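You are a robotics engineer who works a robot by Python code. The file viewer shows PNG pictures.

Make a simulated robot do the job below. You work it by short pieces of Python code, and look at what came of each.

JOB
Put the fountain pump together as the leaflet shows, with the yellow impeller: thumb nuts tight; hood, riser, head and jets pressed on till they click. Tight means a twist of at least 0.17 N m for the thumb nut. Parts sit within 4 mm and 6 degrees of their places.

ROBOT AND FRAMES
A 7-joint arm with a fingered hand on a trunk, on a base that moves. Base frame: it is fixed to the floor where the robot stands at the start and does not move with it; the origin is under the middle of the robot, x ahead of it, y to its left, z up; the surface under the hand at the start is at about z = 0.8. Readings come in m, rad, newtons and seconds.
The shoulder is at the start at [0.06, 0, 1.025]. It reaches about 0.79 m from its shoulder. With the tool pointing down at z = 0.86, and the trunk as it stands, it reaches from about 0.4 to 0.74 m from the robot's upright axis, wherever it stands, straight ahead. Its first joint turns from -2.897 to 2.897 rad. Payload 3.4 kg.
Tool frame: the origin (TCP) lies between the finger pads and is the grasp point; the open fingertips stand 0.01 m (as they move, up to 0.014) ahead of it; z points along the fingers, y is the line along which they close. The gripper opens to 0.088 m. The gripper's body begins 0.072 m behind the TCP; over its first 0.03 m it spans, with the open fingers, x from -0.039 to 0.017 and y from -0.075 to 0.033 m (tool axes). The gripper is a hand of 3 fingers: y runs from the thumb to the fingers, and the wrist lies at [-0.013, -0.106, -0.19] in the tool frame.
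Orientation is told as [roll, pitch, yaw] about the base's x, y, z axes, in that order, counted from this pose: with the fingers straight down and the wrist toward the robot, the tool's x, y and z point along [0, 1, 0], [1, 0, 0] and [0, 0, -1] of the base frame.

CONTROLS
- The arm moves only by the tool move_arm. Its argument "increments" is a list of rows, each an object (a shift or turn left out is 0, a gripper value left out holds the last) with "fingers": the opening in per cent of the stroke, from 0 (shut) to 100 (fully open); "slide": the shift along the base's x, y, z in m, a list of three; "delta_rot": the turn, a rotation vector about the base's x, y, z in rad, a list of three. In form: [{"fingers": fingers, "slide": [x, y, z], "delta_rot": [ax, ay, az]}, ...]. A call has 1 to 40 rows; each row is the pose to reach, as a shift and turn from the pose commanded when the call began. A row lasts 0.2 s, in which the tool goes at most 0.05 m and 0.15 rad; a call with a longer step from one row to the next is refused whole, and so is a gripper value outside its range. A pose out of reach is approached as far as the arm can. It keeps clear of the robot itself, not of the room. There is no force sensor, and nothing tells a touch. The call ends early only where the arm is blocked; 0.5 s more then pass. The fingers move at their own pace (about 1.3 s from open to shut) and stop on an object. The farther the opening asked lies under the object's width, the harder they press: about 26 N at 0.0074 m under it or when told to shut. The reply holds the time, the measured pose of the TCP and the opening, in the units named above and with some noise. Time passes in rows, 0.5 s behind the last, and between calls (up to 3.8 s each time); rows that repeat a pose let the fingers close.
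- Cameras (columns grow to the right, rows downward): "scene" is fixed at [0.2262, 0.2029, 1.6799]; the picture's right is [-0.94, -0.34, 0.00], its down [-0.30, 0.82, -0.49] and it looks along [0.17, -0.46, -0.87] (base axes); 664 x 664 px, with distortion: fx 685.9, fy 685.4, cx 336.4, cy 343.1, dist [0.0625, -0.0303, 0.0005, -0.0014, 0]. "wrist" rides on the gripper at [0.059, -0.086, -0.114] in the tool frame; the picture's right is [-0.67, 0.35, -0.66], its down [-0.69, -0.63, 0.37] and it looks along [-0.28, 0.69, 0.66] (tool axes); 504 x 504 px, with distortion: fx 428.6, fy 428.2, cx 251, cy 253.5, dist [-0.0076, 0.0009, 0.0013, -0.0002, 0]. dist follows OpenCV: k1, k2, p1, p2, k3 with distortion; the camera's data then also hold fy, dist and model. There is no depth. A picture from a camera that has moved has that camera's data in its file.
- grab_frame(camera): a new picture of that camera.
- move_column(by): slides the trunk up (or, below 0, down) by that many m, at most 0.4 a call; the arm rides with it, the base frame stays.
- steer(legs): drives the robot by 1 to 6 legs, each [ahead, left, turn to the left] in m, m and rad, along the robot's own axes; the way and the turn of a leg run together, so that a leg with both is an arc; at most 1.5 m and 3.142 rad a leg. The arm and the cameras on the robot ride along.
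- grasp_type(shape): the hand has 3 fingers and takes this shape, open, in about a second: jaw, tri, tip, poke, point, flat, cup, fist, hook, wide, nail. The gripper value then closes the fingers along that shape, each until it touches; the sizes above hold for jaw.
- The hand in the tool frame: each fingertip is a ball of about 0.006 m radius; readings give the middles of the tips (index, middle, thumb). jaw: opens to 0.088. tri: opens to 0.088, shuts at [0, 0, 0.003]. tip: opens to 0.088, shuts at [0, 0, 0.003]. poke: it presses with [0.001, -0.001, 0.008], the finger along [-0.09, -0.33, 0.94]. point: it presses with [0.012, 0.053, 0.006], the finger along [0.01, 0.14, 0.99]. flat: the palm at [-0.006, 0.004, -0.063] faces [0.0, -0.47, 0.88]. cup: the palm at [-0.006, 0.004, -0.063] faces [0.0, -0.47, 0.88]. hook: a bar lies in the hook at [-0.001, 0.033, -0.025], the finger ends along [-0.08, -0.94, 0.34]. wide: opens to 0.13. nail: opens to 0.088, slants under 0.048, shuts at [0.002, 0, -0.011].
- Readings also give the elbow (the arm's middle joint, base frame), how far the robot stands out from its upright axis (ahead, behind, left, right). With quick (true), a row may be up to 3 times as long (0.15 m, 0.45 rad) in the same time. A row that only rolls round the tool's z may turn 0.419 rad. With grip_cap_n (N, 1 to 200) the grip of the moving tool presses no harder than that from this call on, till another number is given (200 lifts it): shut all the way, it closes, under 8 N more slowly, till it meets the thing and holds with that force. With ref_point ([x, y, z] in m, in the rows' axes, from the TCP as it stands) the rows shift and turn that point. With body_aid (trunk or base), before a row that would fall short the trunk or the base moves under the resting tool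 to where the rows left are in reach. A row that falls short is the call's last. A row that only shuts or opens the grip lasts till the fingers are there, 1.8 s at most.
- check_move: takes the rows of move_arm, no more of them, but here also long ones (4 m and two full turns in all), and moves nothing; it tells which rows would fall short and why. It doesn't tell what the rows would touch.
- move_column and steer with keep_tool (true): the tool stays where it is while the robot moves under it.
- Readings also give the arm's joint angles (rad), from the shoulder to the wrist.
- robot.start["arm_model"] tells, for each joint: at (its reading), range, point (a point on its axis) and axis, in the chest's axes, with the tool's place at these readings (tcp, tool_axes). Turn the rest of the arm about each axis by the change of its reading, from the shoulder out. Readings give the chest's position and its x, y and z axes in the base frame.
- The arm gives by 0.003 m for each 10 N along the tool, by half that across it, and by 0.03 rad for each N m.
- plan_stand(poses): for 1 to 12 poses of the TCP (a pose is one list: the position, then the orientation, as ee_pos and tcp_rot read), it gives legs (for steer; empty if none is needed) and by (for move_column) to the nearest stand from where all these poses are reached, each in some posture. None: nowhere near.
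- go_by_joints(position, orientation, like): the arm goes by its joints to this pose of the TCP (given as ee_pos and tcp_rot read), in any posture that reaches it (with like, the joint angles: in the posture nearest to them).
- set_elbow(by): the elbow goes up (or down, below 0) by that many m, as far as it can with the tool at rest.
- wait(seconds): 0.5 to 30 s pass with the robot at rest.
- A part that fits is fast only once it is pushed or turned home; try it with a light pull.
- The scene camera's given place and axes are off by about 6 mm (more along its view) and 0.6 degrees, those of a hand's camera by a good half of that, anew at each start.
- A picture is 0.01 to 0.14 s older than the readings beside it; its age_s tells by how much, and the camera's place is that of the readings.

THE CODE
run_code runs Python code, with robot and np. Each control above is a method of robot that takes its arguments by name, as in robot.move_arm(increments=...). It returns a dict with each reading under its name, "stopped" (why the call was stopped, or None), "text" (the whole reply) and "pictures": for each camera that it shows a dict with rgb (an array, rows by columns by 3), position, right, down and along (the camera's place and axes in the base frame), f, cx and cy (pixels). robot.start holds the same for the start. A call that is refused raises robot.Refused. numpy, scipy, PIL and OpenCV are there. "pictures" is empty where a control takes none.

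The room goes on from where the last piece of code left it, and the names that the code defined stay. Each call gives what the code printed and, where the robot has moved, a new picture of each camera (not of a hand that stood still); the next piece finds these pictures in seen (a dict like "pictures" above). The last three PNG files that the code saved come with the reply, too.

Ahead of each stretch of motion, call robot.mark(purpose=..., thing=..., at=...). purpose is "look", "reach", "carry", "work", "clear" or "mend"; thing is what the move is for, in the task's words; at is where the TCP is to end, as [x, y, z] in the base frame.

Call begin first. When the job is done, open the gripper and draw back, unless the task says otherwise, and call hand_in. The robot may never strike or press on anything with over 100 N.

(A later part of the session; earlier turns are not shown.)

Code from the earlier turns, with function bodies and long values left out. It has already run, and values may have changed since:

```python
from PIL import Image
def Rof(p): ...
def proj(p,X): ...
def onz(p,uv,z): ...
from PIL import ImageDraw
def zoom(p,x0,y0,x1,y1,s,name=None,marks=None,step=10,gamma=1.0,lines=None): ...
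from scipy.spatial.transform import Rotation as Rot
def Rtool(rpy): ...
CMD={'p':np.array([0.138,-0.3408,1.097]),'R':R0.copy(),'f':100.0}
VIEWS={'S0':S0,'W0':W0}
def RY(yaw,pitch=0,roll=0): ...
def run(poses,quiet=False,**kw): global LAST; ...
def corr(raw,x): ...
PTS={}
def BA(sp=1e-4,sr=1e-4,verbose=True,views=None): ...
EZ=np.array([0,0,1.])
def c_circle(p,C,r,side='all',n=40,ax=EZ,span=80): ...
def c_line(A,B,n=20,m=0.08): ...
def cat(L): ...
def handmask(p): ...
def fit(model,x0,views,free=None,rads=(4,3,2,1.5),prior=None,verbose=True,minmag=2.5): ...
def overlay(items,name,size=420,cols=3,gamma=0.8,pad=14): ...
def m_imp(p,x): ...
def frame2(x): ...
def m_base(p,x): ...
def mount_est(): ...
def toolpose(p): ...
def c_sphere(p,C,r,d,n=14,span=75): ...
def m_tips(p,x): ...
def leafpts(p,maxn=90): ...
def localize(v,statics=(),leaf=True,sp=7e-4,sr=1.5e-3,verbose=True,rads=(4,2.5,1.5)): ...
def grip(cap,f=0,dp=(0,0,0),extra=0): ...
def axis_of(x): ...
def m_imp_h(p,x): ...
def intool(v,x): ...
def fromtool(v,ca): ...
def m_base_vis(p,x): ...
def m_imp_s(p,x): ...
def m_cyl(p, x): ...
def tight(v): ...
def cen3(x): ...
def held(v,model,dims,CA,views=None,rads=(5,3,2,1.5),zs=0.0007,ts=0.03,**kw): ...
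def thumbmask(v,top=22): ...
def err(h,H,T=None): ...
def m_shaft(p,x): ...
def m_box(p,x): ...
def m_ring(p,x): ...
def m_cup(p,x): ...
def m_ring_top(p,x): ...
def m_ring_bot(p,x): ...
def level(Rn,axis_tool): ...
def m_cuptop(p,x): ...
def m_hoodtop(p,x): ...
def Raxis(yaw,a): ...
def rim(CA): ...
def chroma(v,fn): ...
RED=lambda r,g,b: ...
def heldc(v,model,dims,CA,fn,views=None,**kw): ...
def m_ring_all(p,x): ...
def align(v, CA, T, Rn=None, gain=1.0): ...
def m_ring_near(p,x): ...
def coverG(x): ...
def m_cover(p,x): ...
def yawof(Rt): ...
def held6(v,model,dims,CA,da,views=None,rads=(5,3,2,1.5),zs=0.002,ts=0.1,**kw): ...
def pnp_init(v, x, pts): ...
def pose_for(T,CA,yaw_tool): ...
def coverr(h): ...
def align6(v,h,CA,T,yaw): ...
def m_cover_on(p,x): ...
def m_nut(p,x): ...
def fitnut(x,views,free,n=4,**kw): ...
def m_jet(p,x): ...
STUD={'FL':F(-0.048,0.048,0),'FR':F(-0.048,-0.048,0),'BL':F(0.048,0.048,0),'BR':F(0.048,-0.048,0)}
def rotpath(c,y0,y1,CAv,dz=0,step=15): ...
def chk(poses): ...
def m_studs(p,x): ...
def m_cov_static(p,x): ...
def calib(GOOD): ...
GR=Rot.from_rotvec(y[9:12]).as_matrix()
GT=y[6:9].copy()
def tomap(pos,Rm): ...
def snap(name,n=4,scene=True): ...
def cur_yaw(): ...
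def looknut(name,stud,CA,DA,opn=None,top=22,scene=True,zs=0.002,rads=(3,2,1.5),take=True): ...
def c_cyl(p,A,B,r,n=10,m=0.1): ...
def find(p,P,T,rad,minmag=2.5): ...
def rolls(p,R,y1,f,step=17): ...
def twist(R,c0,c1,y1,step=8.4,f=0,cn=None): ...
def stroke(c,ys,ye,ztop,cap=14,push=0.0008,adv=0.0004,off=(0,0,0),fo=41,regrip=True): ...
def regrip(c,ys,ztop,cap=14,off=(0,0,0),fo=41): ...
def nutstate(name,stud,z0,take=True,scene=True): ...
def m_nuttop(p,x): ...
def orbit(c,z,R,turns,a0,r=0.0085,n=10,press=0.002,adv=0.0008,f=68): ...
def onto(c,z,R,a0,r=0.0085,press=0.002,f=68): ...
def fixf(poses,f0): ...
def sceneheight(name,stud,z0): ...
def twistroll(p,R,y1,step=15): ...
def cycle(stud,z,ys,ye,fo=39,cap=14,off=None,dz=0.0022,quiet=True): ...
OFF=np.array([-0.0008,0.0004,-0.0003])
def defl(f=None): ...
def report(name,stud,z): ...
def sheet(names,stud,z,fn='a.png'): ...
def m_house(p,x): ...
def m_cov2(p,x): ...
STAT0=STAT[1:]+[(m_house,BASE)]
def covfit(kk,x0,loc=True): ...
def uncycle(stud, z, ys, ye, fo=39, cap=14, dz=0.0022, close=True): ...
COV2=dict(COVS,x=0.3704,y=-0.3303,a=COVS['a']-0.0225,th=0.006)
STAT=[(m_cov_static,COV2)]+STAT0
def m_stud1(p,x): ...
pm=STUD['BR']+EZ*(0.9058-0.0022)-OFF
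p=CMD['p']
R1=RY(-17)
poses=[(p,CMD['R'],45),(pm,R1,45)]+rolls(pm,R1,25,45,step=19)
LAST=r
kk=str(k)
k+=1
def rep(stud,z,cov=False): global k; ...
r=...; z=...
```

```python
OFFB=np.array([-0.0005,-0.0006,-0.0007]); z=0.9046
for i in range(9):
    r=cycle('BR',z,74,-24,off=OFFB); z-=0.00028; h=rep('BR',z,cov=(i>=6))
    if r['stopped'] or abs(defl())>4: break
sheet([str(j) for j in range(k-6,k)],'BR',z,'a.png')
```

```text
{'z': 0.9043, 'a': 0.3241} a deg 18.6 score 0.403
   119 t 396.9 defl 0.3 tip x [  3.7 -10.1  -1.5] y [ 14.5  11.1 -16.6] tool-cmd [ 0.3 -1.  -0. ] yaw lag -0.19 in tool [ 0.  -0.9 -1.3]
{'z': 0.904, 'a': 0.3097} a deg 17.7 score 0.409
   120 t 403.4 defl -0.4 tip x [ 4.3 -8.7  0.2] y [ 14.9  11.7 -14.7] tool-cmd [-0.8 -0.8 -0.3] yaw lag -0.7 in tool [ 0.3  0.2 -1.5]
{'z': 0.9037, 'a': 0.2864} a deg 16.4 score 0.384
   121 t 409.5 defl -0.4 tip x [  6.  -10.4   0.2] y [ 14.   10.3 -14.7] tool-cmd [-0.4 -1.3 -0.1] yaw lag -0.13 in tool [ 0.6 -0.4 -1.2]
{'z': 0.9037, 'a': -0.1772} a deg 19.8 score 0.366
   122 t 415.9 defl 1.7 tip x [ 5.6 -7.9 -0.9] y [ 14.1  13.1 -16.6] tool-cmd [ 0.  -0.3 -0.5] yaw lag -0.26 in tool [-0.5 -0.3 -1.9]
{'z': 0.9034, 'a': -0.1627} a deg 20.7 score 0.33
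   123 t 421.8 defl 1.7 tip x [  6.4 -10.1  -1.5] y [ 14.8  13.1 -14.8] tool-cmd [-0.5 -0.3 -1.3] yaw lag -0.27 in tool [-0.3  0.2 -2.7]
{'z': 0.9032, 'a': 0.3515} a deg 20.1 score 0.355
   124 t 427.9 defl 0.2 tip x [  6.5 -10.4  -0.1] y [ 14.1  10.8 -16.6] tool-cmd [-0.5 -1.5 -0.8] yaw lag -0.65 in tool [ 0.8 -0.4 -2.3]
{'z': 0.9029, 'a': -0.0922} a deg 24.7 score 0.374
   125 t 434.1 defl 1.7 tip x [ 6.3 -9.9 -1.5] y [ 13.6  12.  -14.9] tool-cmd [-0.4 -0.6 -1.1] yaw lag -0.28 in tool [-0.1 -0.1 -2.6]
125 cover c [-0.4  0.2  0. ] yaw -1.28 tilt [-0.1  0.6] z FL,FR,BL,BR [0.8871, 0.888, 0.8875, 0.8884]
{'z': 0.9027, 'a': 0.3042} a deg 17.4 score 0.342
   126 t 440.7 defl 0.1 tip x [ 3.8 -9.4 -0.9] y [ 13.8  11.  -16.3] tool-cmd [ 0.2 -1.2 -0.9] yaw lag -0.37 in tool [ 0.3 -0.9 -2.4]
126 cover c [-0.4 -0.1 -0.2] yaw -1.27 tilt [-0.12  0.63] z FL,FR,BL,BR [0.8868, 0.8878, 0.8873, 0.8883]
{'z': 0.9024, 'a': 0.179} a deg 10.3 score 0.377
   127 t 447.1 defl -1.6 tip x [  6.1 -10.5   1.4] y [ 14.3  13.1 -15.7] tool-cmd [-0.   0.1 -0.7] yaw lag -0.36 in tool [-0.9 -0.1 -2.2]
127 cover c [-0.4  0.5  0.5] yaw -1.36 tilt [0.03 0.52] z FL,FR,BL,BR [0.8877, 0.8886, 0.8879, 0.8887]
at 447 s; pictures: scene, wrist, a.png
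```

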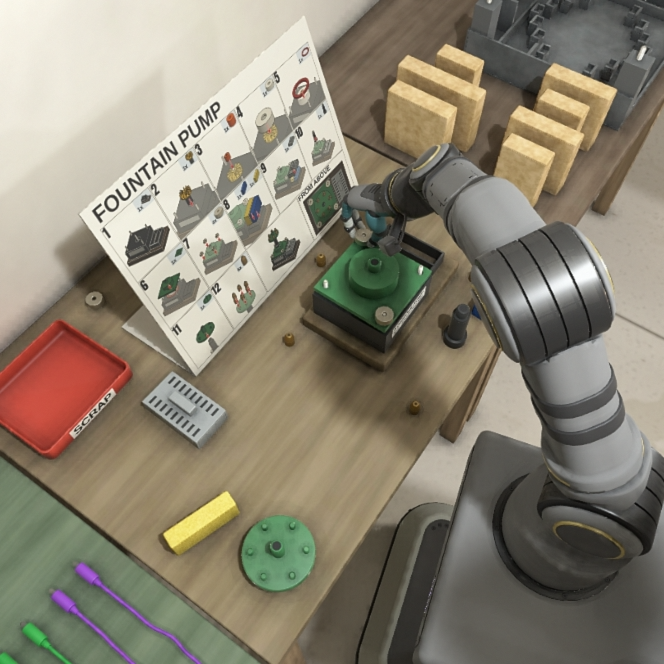

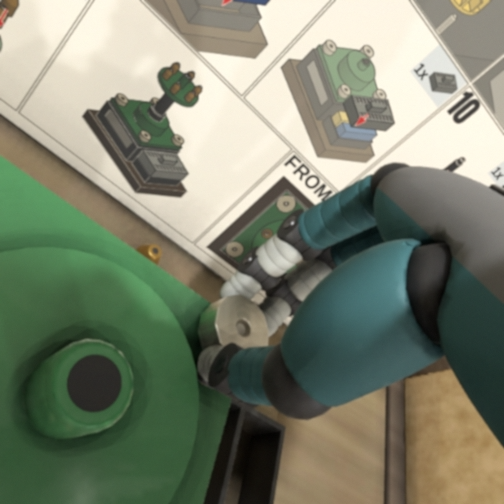

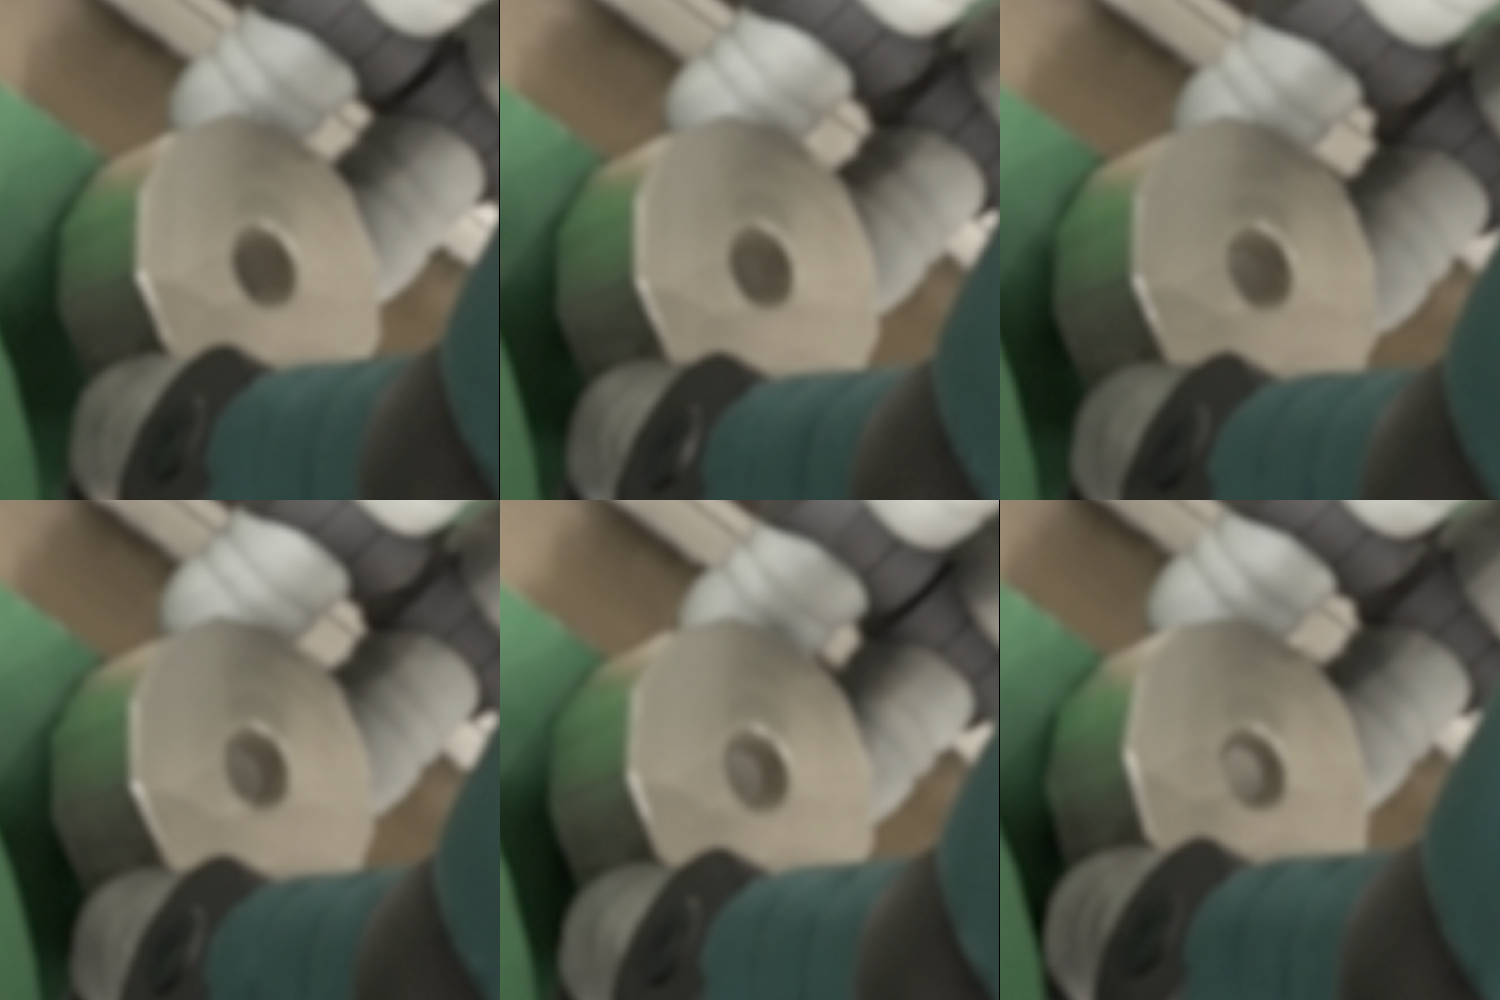

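```python
z=0.9024
for i in range(3):
    r=cycle('BR',z,74,-24,off=OFFB); z-=0.00025; h=rep('BR',z,cov=True)
    if r['stopped'] or abs(defl())>3: break
sheet([str(j) for j in range(k-3,k)],'BR',z,'a.png')
```

```text
{'z': 0.9026, 'a': 0.1429} a deg 8.2 score 0.366
   128 t 453.1 defl 1.1 tip x [ 6.3 -8.8 -0.4] y [ 15.   12.7 -15.3] tool-cmd [-0.4 -1.2 -1.1] yaw lag -0.18 in tool [ 0.5 -0.4 -2.9]
128 cover c [-0.8  0.4  0.1] yaw -0.96 tilt [0.05 0.47] z FL,FR,BL,BR [0.8873, 0.8881, 0.8875, 0.8882]
{'z': 0.9025, 'a': 0.0612} a deg 3.5 score 0.393
   129 t 459.6 defl 0.5 tip x [ 5.4 -9.1 -0.4] y [ 13.1  13.9 -15.3] tool-cmd [ 0.7  0.2 -0.9] yaw lag -0.27 in tool [-1.3 -0.7 -2.7]
129 cover c [-0.7  0.6 -0.1] yaw -0.89 tilt [0.04 0.41] z FL,FR,BL,BR [0.8872, 0.8879, 0.8873, 0.888]
{'z': 0.9023, 'a': 0.1106} a deg 6.3 score 0.351
   130 t 465.7 defl 1.1 tip x [ 5.4 -9.2 -1. ] y [ 13.1  13.4 -16.6] tool-cmd [ 1.4  0.4 -0.1] yaw lag 0.03 in tool [-1.7 -1.3 -2. ]
130 cover c [-0.7  1.3  0. ] yaw -0.91 tilt [0.15 0.26] z FL,FR,BL,BR [0.8876, 0.8881, 0.8875, 0.888]
at 466 s; pictures: scene, wrist, a.png
```

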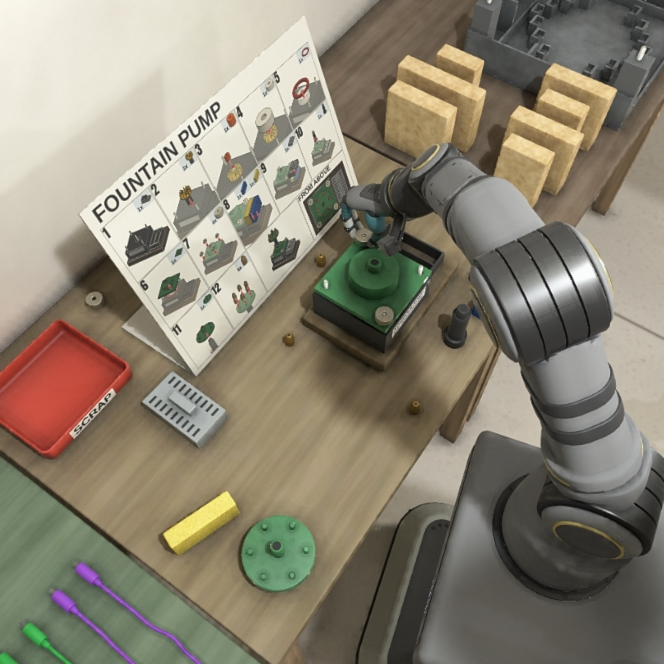

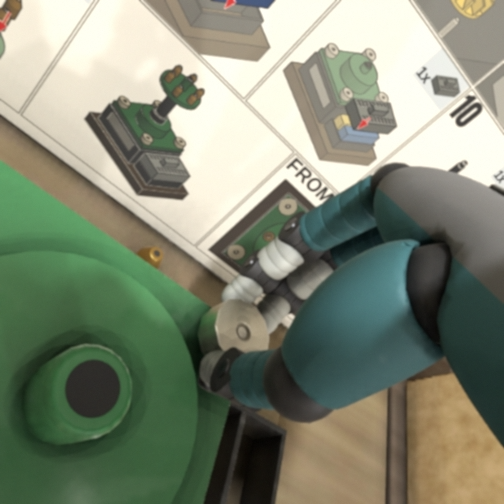

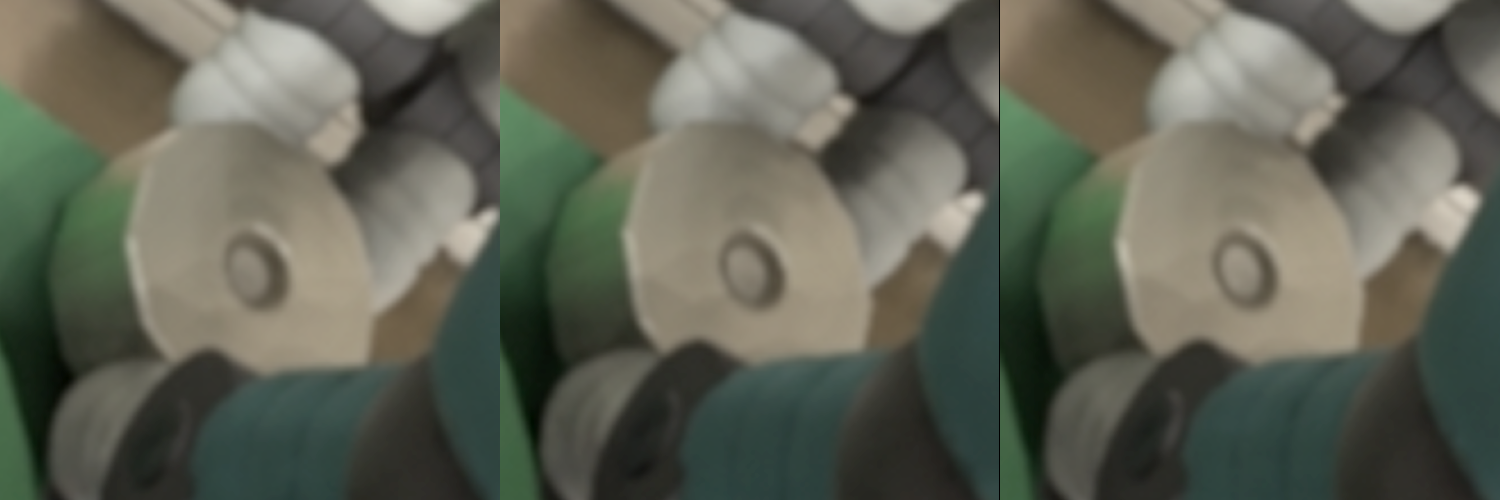

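```python
STAT=STAT0
def staged(stud,z,ys,ye,off,cap=14):
    r=cycle(stud,z,ys,ye+15,off=off,cap=cap); h1=rep(stud,z)
    r=run(twistroll(CMD['p'],CMD['R'],ye),quiet=True); h2=rep(stud,z,cov=True)
    d=(np.degrees(h2['a']-h1['a'])+22.5)%30-22.5; print('nut turned',round(d,1),'of -15'); return d
z=0.9018
d=staged('BR',z,74,-24,OFFB)
sheet([str(j) for j in range(k-3,k)],'BR',z,'a.png')
```

```text
{'z': 0.9015, 'a': -0.0426} a deg 27.6 score 0.359
   131 t 471.9 defl 4.6 tip x [ 5.7 -9.2 -4.3] y [ 12.5  13.4 -15.5] tool-cmd [ 0.2 -0.2 -1.2] yaw lag -0.12 in tool [-0.5 -0.6 -2.4]
{'z': 0.9017, 'a': 0.2913} a deg 16.7 score 0.39
   132 t 473.0 defl 4.0 tip x [ 4.7 -9.2 -4.3] y [ 13.3  13.4 -16.4] tool-cmd [ 0.5 -1.4 -1. ] yaw lag 0.12 in tool [ 0.3 -1.2 -2.4]
132 cover c [-0.7  0.4 -0.4] yaw -0.83 tilt [0.08 0.32] z FL,FR,BL,BR [0.8871, 0.8876, 0.8871, 0.8876]
nut turned -10.9 of -15
at 473 s; pictures: scene, wrist, a.png
```

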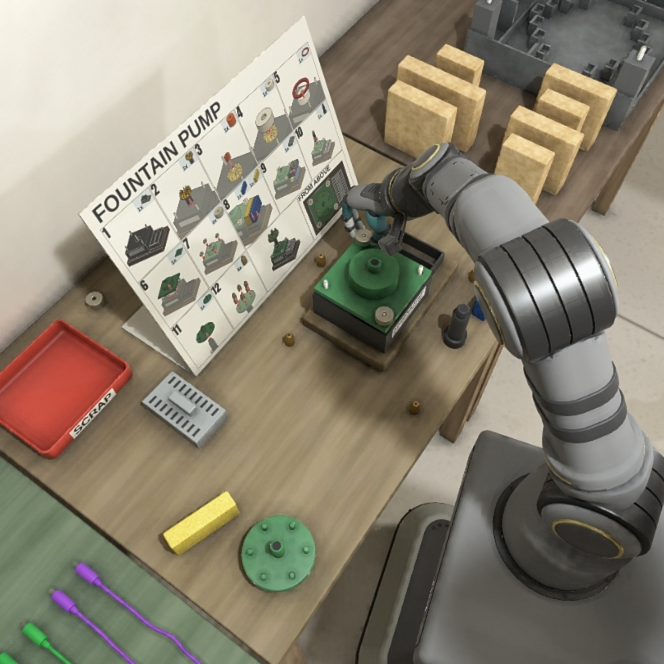

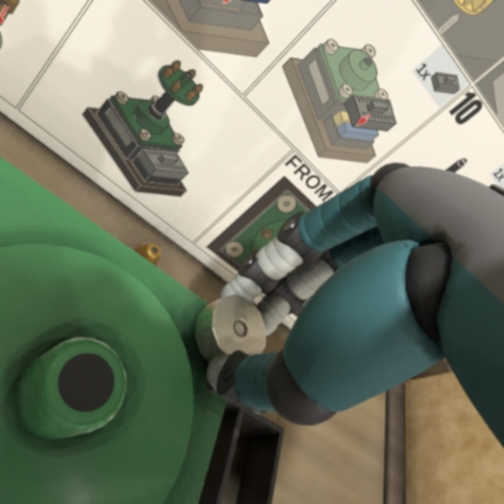

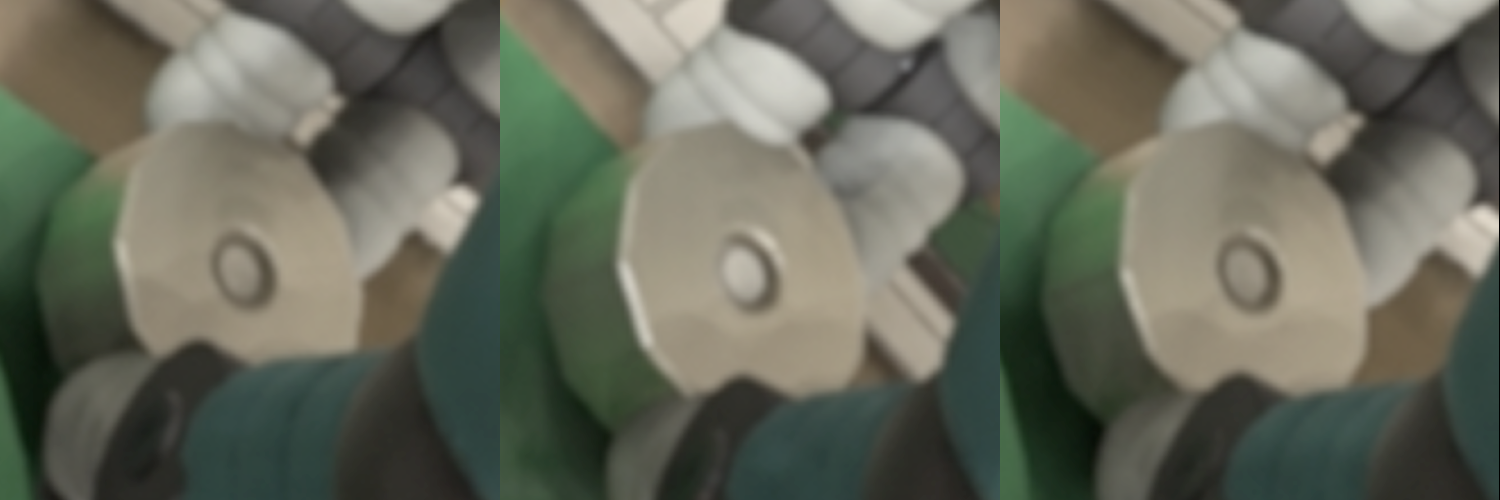

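```python
z=0.9015
d=staged('BR',z,74,-24,OFFB,cap=16)
sheet([str(j) for j in range(k-3,k)],'BR',z,'a.png')
print(LAST['text'])
```

```text
{'z': 0.9014, 'a': 0.2698} a deg 15.5 score 0.279
   133 t 479.0 defl 8.6 tip x [ 5.  -8.5 -8.3] y [15.3  8.8 -8.1] tool-cmd [-0.7 -5.1 -1.4] yaw lag -0.56 in tool [ 4.5 -0.5 -2.9]
{'z': 0.9015, 'a': 0.2946} a deg 16.9 score 0.371
   134 t 479.9 defl 9.9 tip x [  4.3  -9.5 -10.5] y [13.8  5.8 -4.7] tool-cmd [-1.  -5.4 -1.2] yaw lag -0.82 in tool [ 4.6 -1.6 -2.7]
134 cover c [-0.8  0.5 -0.3] yaw -0.75 tilt [0.08 0.21] z FL,FR,BL,BR [0.8873, 0.8876, 0.8872, 0.8876]
nut turned 1.4 of -15
t: 479.9
ee_pos: [0.4031, -0.3923, 0.8986]
tcp_rot: [-0.005, -0.011, -0.434]
gripper_width: 0.0078
shape: jaw
fingertips: [[0.0043, 0.0138, 0.003], [-0.0095, 0.0058, 0.0011], [-0.0105, -0.0047, -0.0017]]
joint angles: [0.136, 0.436, -0.817, 1.955, 1.253, 0.559, -1.381]
elbow: [0.1801, -0.1201, 1.2534]
joints allow a turn about the tool's z of: [2.793, -2.094]
trunk travel left (down, up): [-0.499, 0.091]
robot x, y, heading: [-0.0068, -0.0757, 0.006]
stands out: [0.448, 0.245, 0.256, 0.349]
chest position: [-0.0048, -0.0776, 1.0256]
chest axes: [[1.0, -0.0002, -0.0001], [0.0002, 1.0, 0.0015], [0.0001, -0.0015, 1.0]]
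at 480 s; pictures: scene, wrist, a.png
```

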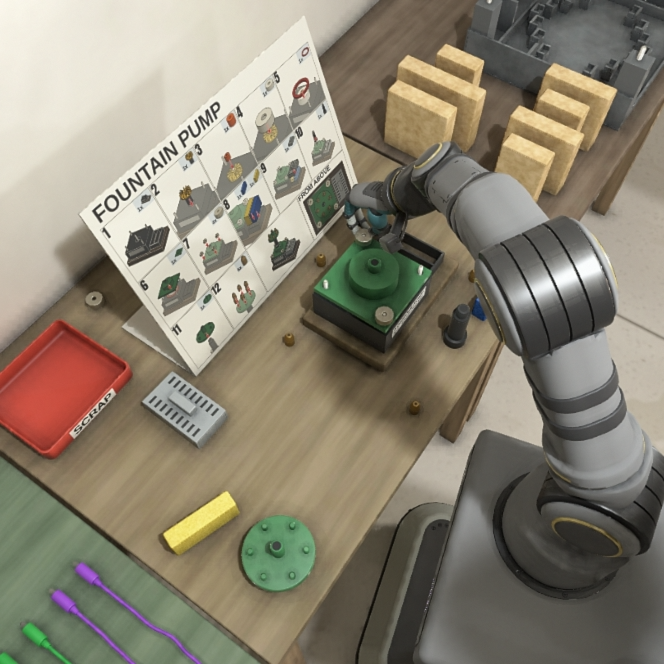

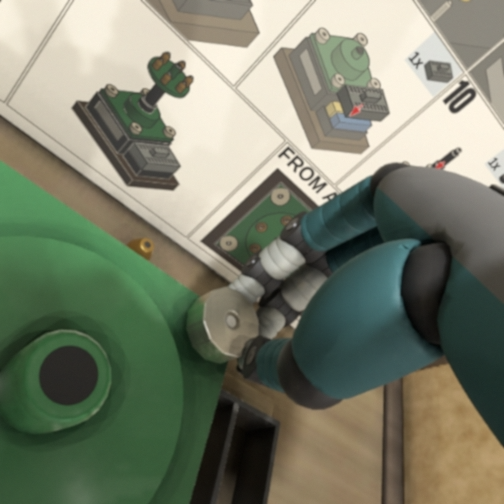

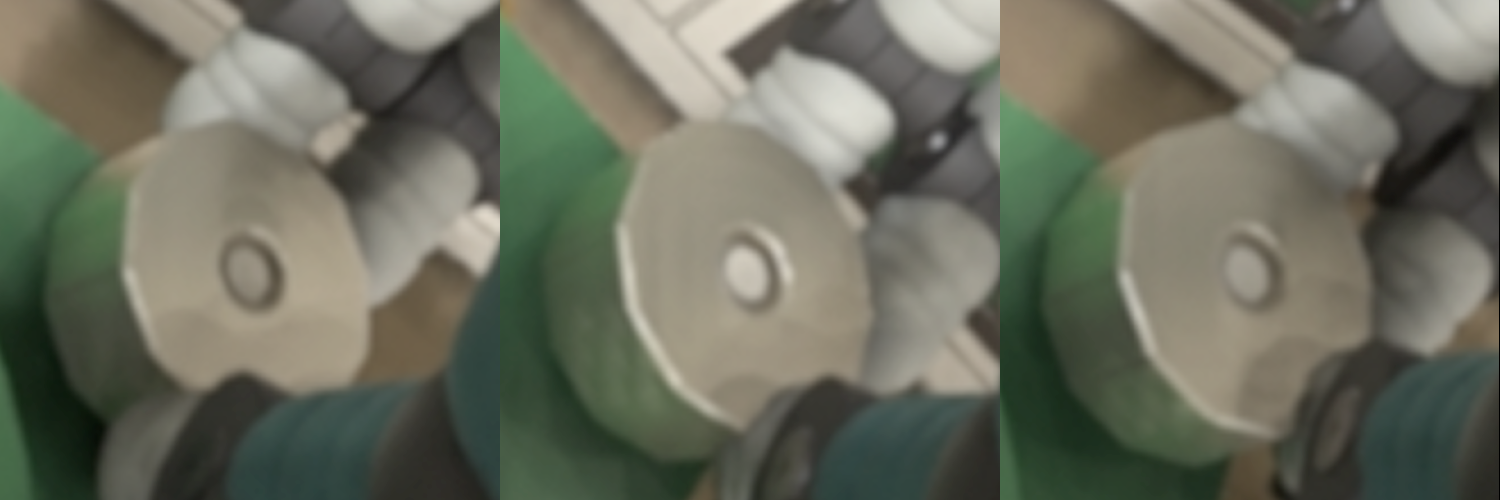

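```python
AM=robot.start['arm_model']; Q0=np.array(AM['at']); AP=np.array(AM['point']); AA=np.array(AM['axis']); AA/=np.linalg.norm(AA,axis=1)[:,None]; QR=np.array(AM['range'])
def FK(q,chest=np.zeros(3),head=0.0):
    R=Rot.from_rotvec(EZ*head).as_matrix(); t=np.array(chest,float); pts=[]; axs=[]
    for i in range(7):
        pts.append(R@AP[i]+t); axs.append(R@AA[i])
        Ri=Rot.from_rotvec(AA[i]*(q[i]-Q0[i])).as_matrix(); t=t+R@(AP[i]-Ri@AP[i]); R=R@Ri
    return np.array(pts),np.array(axs),R@np.array(AM['tcp'])+t,R@np.array(AM['tool_axes']).T
for r in [LAST,VIEWS['W106']['rd'],VIEWS['W90']['rd']]:
    P,A,t,Rt=FK(r['joint angles'],r['chest position'],r['robot x, y, heading'][2])
    print(np.round(t-np.array(r['ee_pos']),4),np.round(np.degrees(Rot.from_matrix(Rt@Rtool(r['tcp_rot']).T).as_rotvec()),2),np.round(P[3]-np.array(r['elbow']),3))
    print(np.round((P-t)@Rt,3))
print(np.linalg.norm(np.diff(P,axis=0),axis=1))
print([k_ for k_ in PTS]); print({k_:np.round(v,3) for k_,v in PTS.items()})
```

```text
'L185_230', 'L185_260', 'L185_275', 'L200_35', 'L200_50', 'L200_65', 'L200_80', 'L200_110', 'L200_125', 'L200_140', 'L200_155', 'L200_170', 'L200_185', 'L200_200', 'L200_215', 'L200_230', 'L200_260', 'L200_275', 'L215_35', 'L215_50', 'L215_65', 'L215_80', 'L215_110', 'L215_125', 'L215_140', 'L215_155', 'L215_170', 'L215_185', 'L215_215', 'L215_230', 'L215_245', 'L215_260', 'L215_275', 'L230_185', 'L230_200', 'L230_215', 'L230_245', 'L230_260', 'L230_275', 'L245_215', 'L245_245', 'L245_260', 'L260_230', 'L260_245', 'L260_260', 'L290_260']
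{'nutA': array([ 0.259, -0.257,  0.814]), 'nutB': array([ 0.356, -0.52 ,  0.814]), 'bush': array([ 0.401, -0.544,  0.812]), 'jetC': array([ 0.241, -0.444,  0.823]), 'jetA': array([ 0.465, -0.239,  0.822]), 'imp': array([ 0.483, -0.172,  0.851]), 'covh1': array([ 0.414, -0.162,  0.808]), 'shaft': array([ 0.371, -0.331,  0.905]), 'sFL': array([ 0.335, -0.272,  0.9  ]), 'sFR': array([ 0.312, -0.365,  0.9  ]), 'riser': array([ 0.24 , -0.33 ,  0.883]), 'covtop': array([ 0.368, -0.114,  0.848]), 'leafBL': array([ 0.567, -0.138,  0.804]), 'leafBR': array([ 0.46 , -0.543,  0.806]), 'well': array([ 0.37 , -0.33 ,  0.875]), 'bFL': array([ 0.325, -0.256,  0.874]), 'bFR': array([ 0.296, -0.376,  0.875]), 'fFR': array([ 0.293, -0.442,  0.846]), 'fBR': array([ 0.387, -0.463,  0.849]), 'hoodc': array([ 0.499, -0.097,  0.824]), 'hoodd': array([ 0.594, -0.126,  0.824]), 'blue1': array([ 0.226, -0.38 ,  0.842]), 'blue2': array([ 0.198, -0.462,  0.845]), 'sBL': array([ 0.428, -0.295,  0.899]), 'sBR': array([ 0.405, -0.388,  0.897]), 'jetB': array([ 0.473, -0.388,  0.822]), 'L20_35': array([ 0.574, -0.163,  0.839]), 'L20_50': array([ 0.579, -0.165,  0.853]), 'L20_65': array([ 0.583, -0.166,  0.868]), 'L20_80': array([ 0.589, -0.167,  0.882]), 'L20_95': array([ 0.594, -0.169,  0.897]), 'L35_20': array([ 0.565, -0.177,  0.824]), 'L35_35': array([ 0.57 , -0.178,  0.839]), 'L35_50': array([ 0.575, -0.179,  0.853]), 'L35_65': array([ 0.58 , -0.181,  0.868]), 'L50_20': array([ 0.561, -0.192,  0.824]), 'L50_35': array([ 0.566, -0.193,  0.839]), 'L50_50': array([ 0.571, -0.194,  0.853]), 'L50_65': array([ 0.576, -0.196,  0.868]), 'L50_80': array([ 0.581, -0.197,  0.882]), 'L50_125': array([ 0.596, -0.201,  0.925]), 'L50_140': array([ 0.601, -0.202,  0.94 ]), 'L65_35': array([ 0.562, -0.208,  0.839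]), 'L65_50': array([ 0.567, -0.209,  0.854]), 'L65_65': array([ 0.572, -0.21 ,  0.868]), 'L65_80': array([ 0.577, -0.212,  0.882]), 'L65_110': array([ 0.587, -0.214,  0.911]), 'L65_125': array([ 0.592, -0.216,  0.925]), 'L65_140': array([ 0.597, -0.217,  0.94 ]), 'L65_155': array([ 0.603, -0.218,  0.954]), 'L80_65': array([ 0.568, -0.225,  0.867]), 'L80_80': array([ 0.573, -0.227,  0.882]), 'L80_95': array([ 0.578, -0.228,  0.896]), 'L80_110': array([ 0.583, -0.229,  0.911]), 'L80_125': array([ 0.588, -0.231,  0.925]), 'L80_155': array([ 0.599, -0.233,  0.954]), 'L80_170': array([ 0.604, -0.234,  0.969]), 'L95_20': array([ 0.549, -0.236,  0.824]), 'L95_65': array([ 0.564, -0.24 ,  0.868]), 'L95_80': array([ 0.569, -0.241,  0.882]), 'L95_95': array([ 0.574, -0.243,  0.896]), 'L95_110': array([ 0.579, -0.244,  0.911]), 'L95_125': array([ 0.585, -0.245,  0.925]), 'L95_140': array([ 0.59 , -0.247,  0.94 ]), 'L95_155': array([ 0.595, -0.248,  0.954]), 'L95_170': array([ 0.6  , -0.249,  0.969]), 'L95_185': array([ 0.605, -0.251,  0.983]), 'L110_20': array([ 0.545, -0.251,  0.824]), 'L110_35': array([ 0.55 , -0.252,  0.839]), 'L110_50': array([ 0.555, -0.254,  0.853]), 'L110_65': array([ 0.56 , -0.255,  0.868]), 'L110_80': array([ 0.565, -0.256,  0.882]), 'L110_95': array([ 0.57 , -0.258,  0.897]), 'L110_125': array([ 0.581, -0.26 ,  0.925]), 'L110_140': array([ 0.586, -0.262,  0.94 ]), 'L110_155': array([ 0.591, -0.263,  0.954]), 'L110_200': array([ 0.606, -0.267,  0.998]), 'L125_20': array([ 0.541, -0.266,  0.824]), 'L125_35': array([ 0.546, -0.267,  0.839]), 'L125_50': array([ 0.551, -0.268,  0.853]), 'L125_65': array([ 0.556, -0.27 ,  0.867]), 'L125_80': array([ 0.562, -0.271,  0.882]), 'L125_125': array([ 0.577, -0.275,  0.925]), 'L125_140': array([ 0.582, -0.276,  0.94 ]),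 'L125_155': array([ 0.587, -0.278,  0.954]), 'L125_200': array([ 0.602, -0.282,  0.997]), 'L140_20': array([ 0.537, -0.281,  0.825]), 'L140_65': array([ 0.553, -0.285,  0.868]), 'L140_80': array([ 0.557, -0.286,  0.882]), 'L140_95': array([ 0.563, -0.287,  0.896]), 'L140_110': array([ 0.567, -0.289,  0.911]), 'L140_125': array([ 0.573, -0.29 ,  0.925]), 'L140_140': array([ 0.578, -0.291,  0.94 ]), 'L140_155': array([ 0.583, -0.293,  0.954]), 'L140_170': array([ 0.588, -0.294,  0.969]), 'L140_215': array([ 0.603, -0.298,  1.012]), 'L155_65': array([ 0.549, -0.3  ,  0.867]), 'L155_80': array([ 0.554, -0.301,  0.882]), 'L155_95': array([ 0.559, -0.302,  0.896]), 'L155_110': array([ 0.564, -0.304,  0.911]), 'L155_125': array([ 0.569, -0.305,  0.925]), 'L155_155': array([ 0.579, -0.308,  0.954]), 'L155_170': array([ 0.584, -0.309,  0.969]), 'L155_185': array([ 0.589, -0.31 ,  0.983]), 'L155_200': array([ 0.594, -0.312,  0.997]), 'L155_215': array([ 0.599, -0.313,  1.012]), 'L170_80': array([ 0.55 , -0.316,  0.883]), 'L170_95': array([ 0.555, -0.317,  0.897]), 'L170_125': array([ 0.565, -0.32 ,  0.926]), 'L170_140': array([ 0.57 , -0.321,  0.941]), 'L170_155': array([ 0.575, -0.322,  0.954]), 'L170_170': array([ 0.58 , -0.324,  0.969]), 'L170_185': array([ 0.585, -0.325,  0.983]), 'L170_200': array([ 0.591, -0.327,  0.998]), 'L170_215': array([ 0.596, -0.328,  1.012]), 'L170_245': array([ 0.606, -0.331,  1.041]), 'L170_260': array([ 0.611, -0.332,  1.056]), 'L185_20': array([ 0.526, -0.325,  0.826]), 'L185_35': array([ 0.531, -0.327,  0.84 ]), 'L185_110': array([ 0.556, -0.333,  0.912]), 'L185_125': array([ 0.561, -0.335,  0.926]), 'L185_140': array([ 0.566, -0.336,  0.941]), 'L185_155': array([ 0.572, -0.337,  0.955]), 'L185_170': array([ 0.577, -0.339,  0.969]), 'L185_230':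 array([ 0.597, -0.344,  1.027]), 'L185_260': array([ 0.607, -0.347,  1.056]), 'L185_275': array([ 0.612, -0.348,  1.07 ]), 'L200_35': array([ 0.527, -0.342,  0.84 ]), 'L200_50': array([ 0.532, -0.343,  0.854]), 'L200_65': array([ 0.537, -0.344,  0.869]), 'L200_80': array([ 0.542, -0.346,  0.883]), 'L200_110': array([ 0.552, -0.348,  0.912]), 'L200_125': array([ 0.558, -0.35 ,  0.926]), 'L200_140': array([ 0.563, -0.351,  0.94 ]), 'L200_155': array([ 0.568, -0.352,  0.955]), 'L200_170': array([ 0.573, -0.354,  0.969]), 'L200_185': array([ 0.578, -0.355,  0.984]), 'L200_200': array([ 0.583, -0.356,  0.998]), 'L200_215': array([ 0.588, -0.358,  1.012]), 'L200_230': array([ 0.593, -0.359,  1.027]), 'L200_260': array([ 0.603, -0.362,  1.056]), 'L200_275': array([ 0.608, -0.363,  1.07 ]), 'L215_35': array([ 0.523, -0.356,  0.84 ]), 'L215_50': array([ 0.528, -0.358,  0.854]), 'L215_65': array([ 0.533, -0.359,  0.869]), 'L215_80': array([ 0.539, -0.36 ,  0.883]), 'L215_110': array([ 0.548, -0.363,  0.912]), 'L215_125': array([ 0.553, -0.364,  0.926]), 'L215_140': array([ 0.559, -0.366,  0.94 ]), 'L215_155': array([ 0.564, -0.367,  0.955]), 'L215_170': array([ 0.569, -0.368,  0.969]), 'L215_185': array([ 0.574, -0.37 ,  0.984]), 'L215_215': array([ 0.584, -0.373,  1.012]), 'L215_230': array([ 0.589, -0.374,  1.027]), 'L215_245': array([ 0.594, -0.375,  1.041]), 'L215_260': array([ 0.599, -0.377,  1.056]), 'L215_275': array([ 0.604, -0.378,  1.07 ]), 'L230_185': array([ 0.57 , -0.385,  0.984]), 'L230_200': array([ 0.575, -0.386,  0.998]), 'L230_215': array([ 0.58 , -0.387,  1.012]), 'L230_245': array([ 0.59 , -0.39 ,  1.041]), 'L230_260': array([ 0.596, -0.392,  1.056]), 'L230_275': array([ 0.6  , -0.393,  1.07 ]), 'L245_215': array([ 0.576, -0.402,  1.012]), 'L245_245': array([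 0.586, -0.405,  1.041]), 'L245_260': array([ 0.591, -0.406,  1.056]), 'L260_230': array([ 0.577, -0.418,  1.027]), 'L260_245': array([ 0.582, -0.42 ,  1.041]), 'L260_260': array([ 0.588, -0.421,  1.056]), 'L290_260': array([ 0.58 , -0.451,  1.056])}
at 480 s; pictures: none, as the robot has not moved
```

```python
for r in [LAST,VIEWS['W106']['rd']]:
    P,A,t,Rt=FK(r['joint angles'],r['chest position'],r['robot x, y, heading'][2])
    print(np.round(t-np.array(r['ee_pos']),4),np.round(np.degrees(Rot.from_matrix(Rt@Rtool(r['tcp_rot']).T).as_rotvec()),2),np.round(P[3]-np.array(r['elbow']),3))
    print(np.round((P[4:]-t)@Rt,3), np.round(A[6]@Rt,3))
print(np.linalg.norm(np.diff(P,axis=0),axis=1))
TN=np.array([0.967,-0.255,0]); TN/=np.linalg.norm(TN); TT=np.array([-TN[1],TN[0],0]); D0=0.264
def ds(p): p=np.array(p,float); return np.stack([p@TN-D0,p@TT,p[...,2]],-1)
def xyz(d,s,z): return TN*(d+D0)+TT*s+EZ*z
S=VIEWS['S105']
for nm,uv,z in [('nutC',(93.7,298),0.814),('foot corner',(121.5,326.3),0.802),('foot edge',(142,304.5),0.802),('wall1',(105.5,255.5),0.8),('wall2',(0,352),0.8),('wall3',(60,294.5),0.8),('tray far',(58,319),0.825),('tray near',(132,371),0.825),('tray nearL',(50,452),0.825),('leafBL',(196,375.5),0.8),('table left',(0,453),0.8),('table left2',(275,660),0.8),('table right',(560,243),0.8)]:
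    print(nm,np.round(onz(S,uv,z),3),np.round(ds(onz(S,uv,z)),3))
Lp=np.array([v for k_,v in PTS.items() if k_[0]=='L' and k_[1].isdigit()]); q=ds(Lp); A_=np.c_[np.ones(len(q)),q[:,1],q[:,2]-0.8]; co=np.linalg.lstsq(A_,q[:,0],rcond=None)[0]; print('leaflet plane d=',co)
# top-left corner: ray with plane
def onleaf(p,uv):
    a=ds(onz(p,uv,0.8)); b=ds(onz(p,uv,1.2)); f=lambda q:q[0]-co@[1,q[1],q[2]-0.8]; return a+(b-a)*f(a)/(f(a)-f(b))
print(onleaf(S,(78,213.5)),onleaf(S,(196,375.5)),onleaf(S,(304,16)),onleaf(S,(360,194)))
```

```text
[0.0043 0.0021 0.0007] [0.02 0.03 0.32] [ 0.003  0.001 -0.002]
[[ 0.097 -0.231 -0.32 ]
 [-0.013 -0.106 -0.19 ]
 [-0.013 -0.064 -0.134]] [0.    0.602 0.799]
[-0.0004  0.0002 -0.0004] [-0.04  0.   -0.08] [0.001 0.001 0.002]
[[ 0.177 -0.172 -0.256]
 [-0.013 -0.106 -0.19 ]
 [-0.013 -0.064 -0.134]] [0.    0.602 0.799]
[0.1535 0.0781 0.1854 0.1051 0.2112 0.07  ]
nutC [ 0.763 -0.2    0.814] [0.525 0.002 0.814]
foot corner [ 0.707 -0.176  0.802] [0.465 0.011 0.802]
foot edge [ 0.697 -0.22   0.802] [ 0.467 -0.035  0.802]
wall1 [ 0.795 -0.283  0.8  ] [ 0.577 -0.071  0.8  ]
wall2 [ 0.849 -0.078  0.8  ] [0.576 0.141 0.8  ]
wall3 [ 0.822 -0.194  0.8  ] [0.581 0.022 0.8  ]
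tray far [ 0.785 -0.145  0.825] [0.532 0.06  0.825]
tray near [ 0.645 -0.106  0.825] [0.387 0.062 0.825]
tray nearL [0.686 0.035 0.825] [0.391 0.209 0.825]
leafBL [ 0.569 -0.141  0.8  ] [0.322 0.009 0.8  ]
table left [0.76  0.054 0.8  ] [0.457 0.246 0.8  ]
table left2 [0.318 0.159 0.8  ] [0.003 0.235 0.8  ]
table right [ 0.128 -0.56   0.8  ] [ 0.002 -0.509  0.8  ]
leaflet plane d= [ 0.3179 -0.0016  0.3646]
[0.4225 0.0122 1.0869] [0.3197 0.0102 0.8048] [ 0.4229 -0.4069  1.0861] [ 0.3201 -0.4062  0.8042]
at 480 s; pictures: none, as the robot has not moved
```

```python
hits=[]
for v,p in VIEWS.items():
    if v[0]!='W': continue
    for nm,X in [('chest',np.array([0.175,0,0.8])),('chestlow',np.array([0.1,0,0.6])),('leg',xyz(0.04,0.2,0.3))]:
        c=(X-p['position'])@Rof(p).T
        if c[2]>0.05 and abs(c[0]/c[2])<0.65 and abs(c[1]/c[2])<0.65: hits.append((v,nm,np.round(proj(p,X)[0]).tolist()))
print(hits)
names=sorted({h[0] for h in hits},key=lambda s:int(s[1:]))[:9]
im=Image.new('RGB',(1512,504*int(np.ceil(max(1,len(names))/3))))
for i,v in enumerate(names):
    t=Image.fromarray((255*(VIEWS[v]['rgb']/255.)**0.7).astype(np.uint8)); ImageDraw.Draw(t).text((5,5),v,fill=(255,0,0)); im.paste(t,(504*(i%3),504*(i//3)))
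im.save('a.png')
zoom(VIEWS['S134'],240,400,664,664,3.4,name='b.png',step=20,gamma=0.6)
for uv in [(439,433),(453,442),(467,420)]: print(ds(onz(VIEWS['S0'],uv,0.0)))
```

```text
[('W62', 'chest', [94.0, -16.0]), ('W62', 'leg', [91.0, 244.0]), ('W63', 'chest', [92.0, -20.0]), ('W63', 'leg', [90.0, 243.0]), ('W64', 'leg', [90.0, 243.0]), ('W69', 'leg', [98.0, 245.0])]
[ 0.0721 -0.4562  0.    ]
[ 0.0297 -0.4557  0.    ]
[ 0.0308 -0.5306  0.    ]
at 480 s; pictures: a.png, b.png
```

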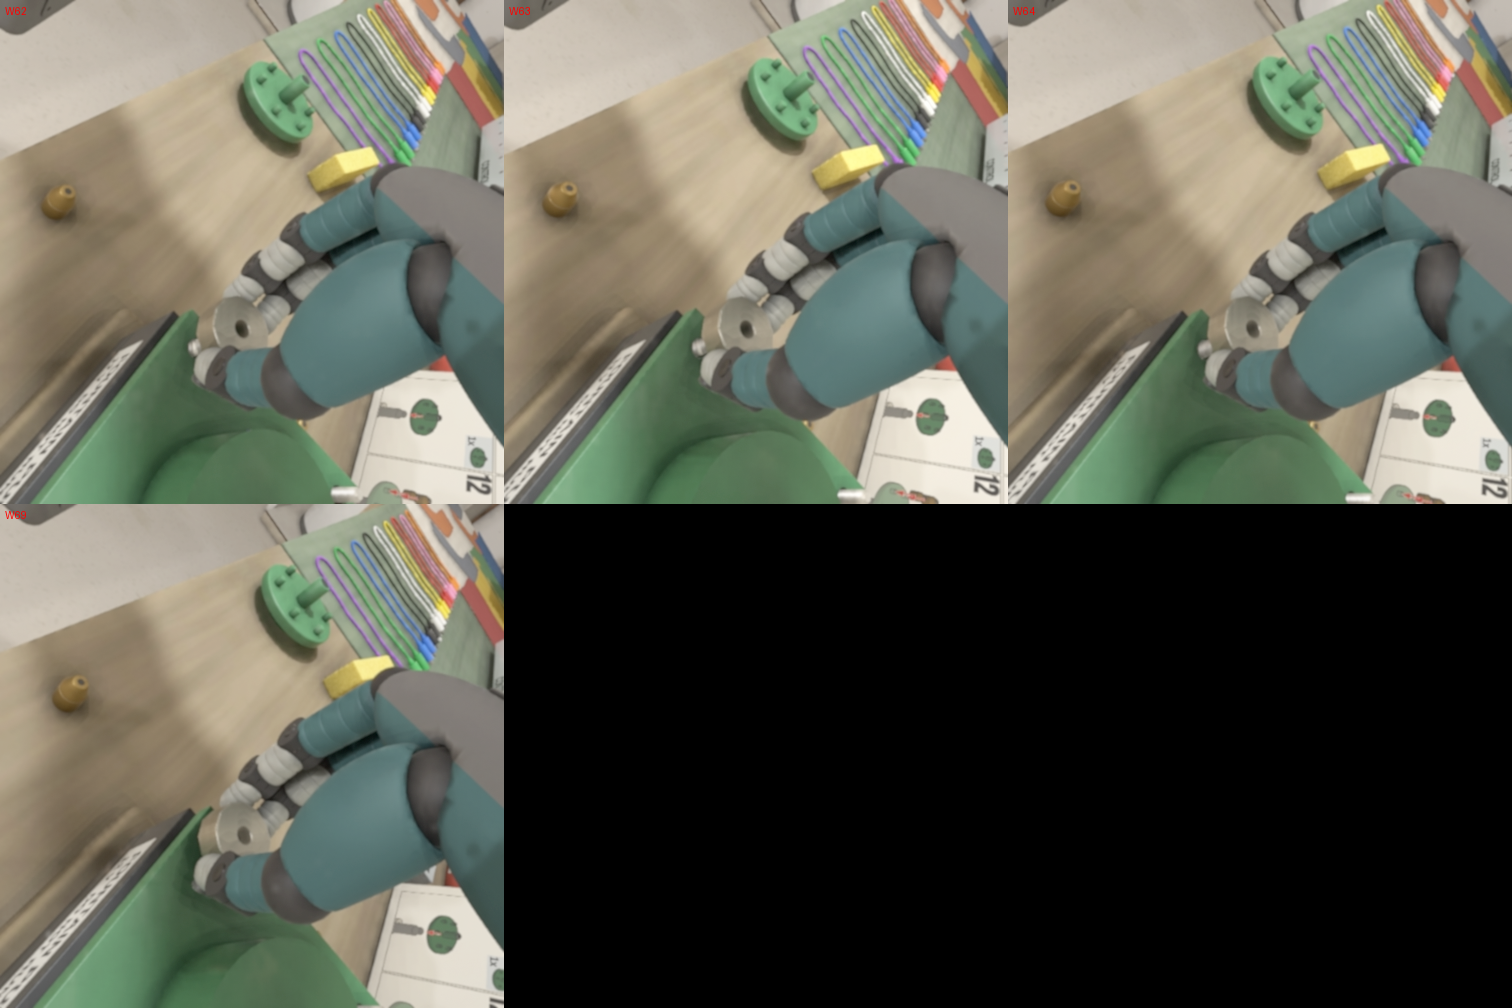

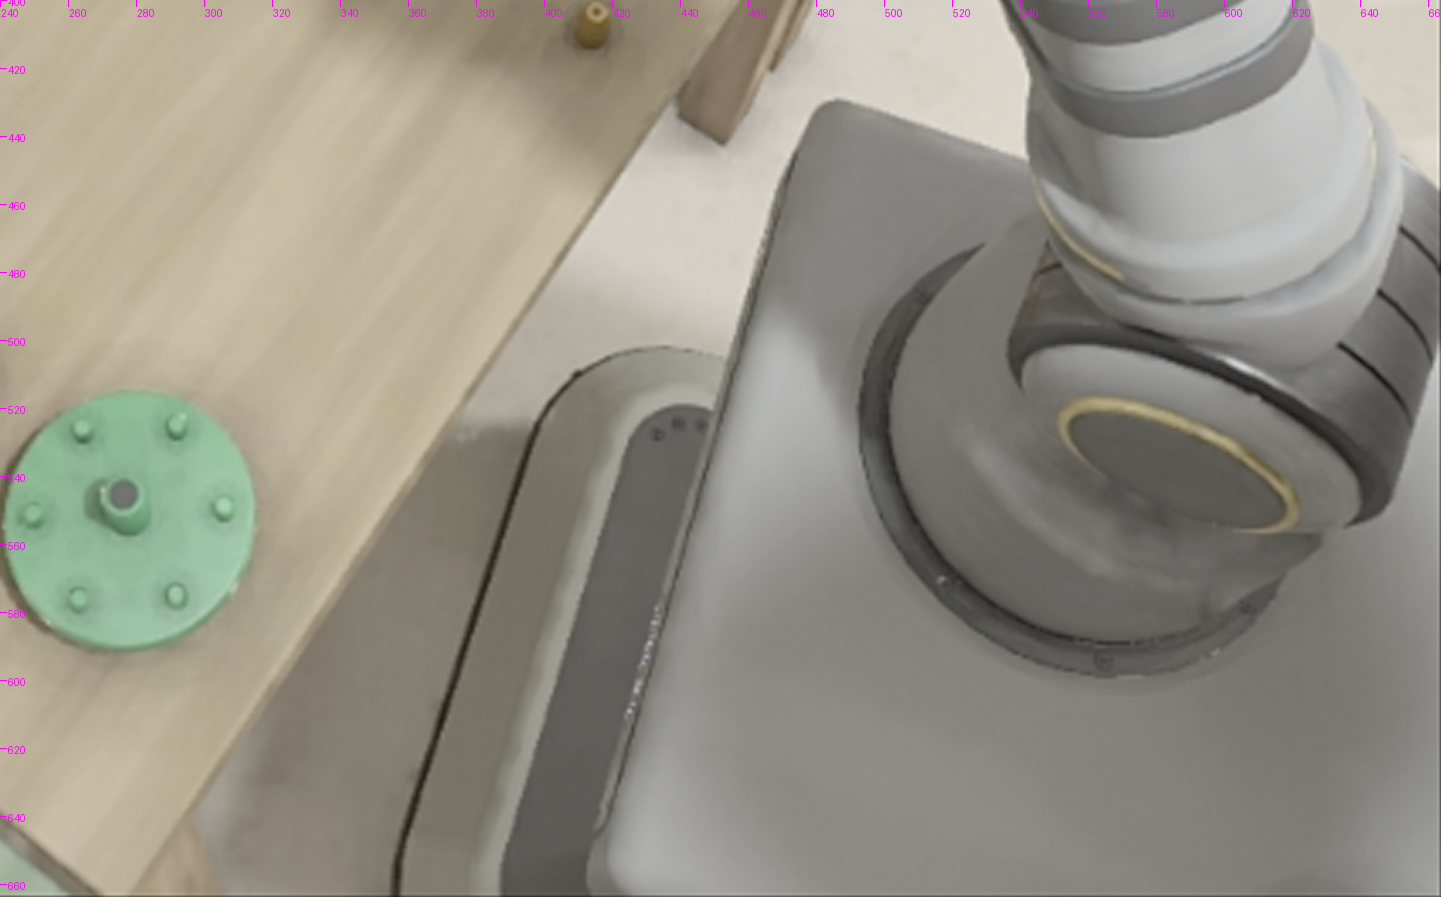

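```python
b0=np.array([-0.0004,-0.0008,0]); b1=np.array([-0.0068,-0.0757,0]); R1_=Rot.from_rotvec(EZ*0.006).as_matrix()
for nm,u0,u1,zs in [('chest corner',(467,482.5),(486,429.5),(0.8,0.85,0.87,0.9)),('base nub',(398.5,539.5),(410,510),(0.05,0.1,0.15,0.2,0.25,0.3)),('base top screw',(426.5,559),(439.5,524.5),(0.2,0.25,0.3,0.35,0.4))]:
    for z in zs:
        a=onz(VIEWS['S0'],u0,z)-b0; b=R1_.T@(onz(VIEWS['S134'],u1,z)-b1); print(nm,z,np.round(a,3),np.round(b-a,3))
print('left corner',R1_.T@(onz(VIEWS['S134'],(413,658),0.87)-b1))
p=VIEWS['W62']
zoom(p,0,0,120,60,10,name='a.png',step=10,gamma=0.6)
for uv in [(20,31),(45,22),(70,8),(5,15),(0,0)]:
    o=p['position']; dvec=onz(p,uv,0.5)-o; print(uv,'on x=0.175:',np.round(o+dvec*(0.175-o[0])/dvec[0],3),' on z=0.1',np.round(onz(p,uv,0.1),3),' on z=0.3',np.round(onz(p,uv,0.3),3))
print(ds(onz(VIEWS['S134'],(297,638),0.8)),[np.round(ds(onz(VIEWS['S134'],(298,640),z)),3) for z in (0,0.4)],[np.round(ds(onz(VIEWS['S134'],(304,662),z)),3) for z in (0,0.4)])
```

```text
chest corner 0.8 [ 0.164 -0.123  0.8  ] [ 0.001 -0.008  0.   ]
chest corner 0.85 [ 0.167 -0.104  0.85 ] [ 0.001 -0.003  0.   ]
chest corner 0.87 [ 0.169 -0.096  0.87 ] [ 0.001 -0.002  0.   ]
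chest corner 0.9 [ 0.171 -0.085  0.9  ] [0.001 0.001 0.   ]
base nub 0.05 [ 0.225 -0.214  0.05 ] [ 0.    -0.002  0.   ]
base nub 0.1 [ 0.225 -0.201  0.1  ] [0.001 0.    0.   ]
base nub 0.15 [ 0.225 -0.188  0.15 ] [0.001 0.002 0.   ]
base nub 0.2 [ 0.225 -0.176  0.2  ] [0.001 0.005 0.   ]
base nub 0.25 [ 0.225 -0.163  0.25 ] [0.001 0.007 0.   ]
base nub 0.3 [ 0.225 -0.15   0.3  ] [0.002 0.009 0.   ]
base top screw 0.2 [ 0.158 -0.158  0.2  ] [-0.    -0.005  0.   ]
base top screw 0.25 [ 0.16  -0.146  0.25 ] [ 0.    -0.002  0.   ]
base top screw 0.3 [ 0.162 -0.133  0.3  ] [0. 0. 0.]
base top screw 0.35 [ 0.165 -0.121  0.35 ] [0.001 0.003 0.   ]
base top screw 0.4 [ 0.167 -0.109  0.4  ] [0.001 0.006 0.   ]
left corner [0.1812 0.1845 0.87  ]
(20, 31) on x=0.175: [ 0.175 -0.101  0.801]  on z=0.1 [-0.093  0.662  0.1  ]  on z=0.3 [-0.017  0.445  0.3  ]
(45, 22) on x=0.175: [ 0.175 -0.065  0.791]  on z=0.1 [-0.079  0.758  0.1  ]  on z=0.3 [-0.005  0.52   0.3  ]
(70, 8) on x=0.175: [ 0.175 -0.028  0.787]  on z=0.1 [-0.073  0.885  0.1  ]  on z=0.3 [-0.001  0.619  0.3  ]
(5, 15) on x=0.175: [ 0.175 -0.129  0.829]  on z=0.1 [-0.143  0.672  0.1  ]  on z=0.3 [-0.056  0.452  0.3  ]
(0, 0) on x=0.175: [ 0.175 -0.141  0.845]  on z=0.1 [-0.179  0.704  0.1  ]  on z=0.3 [-0.084  0.478  0.3  ]
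[-0.004  0.202  0.8  ] [array([0.076, 0.153, 0.   ]), array([0.035, 0.178, 0.4  ])] [array([0.039, 0.181, 0.   ]), array([0.007, 0.199, 0.4  ])]
at 480 s; pictures: a.png
```

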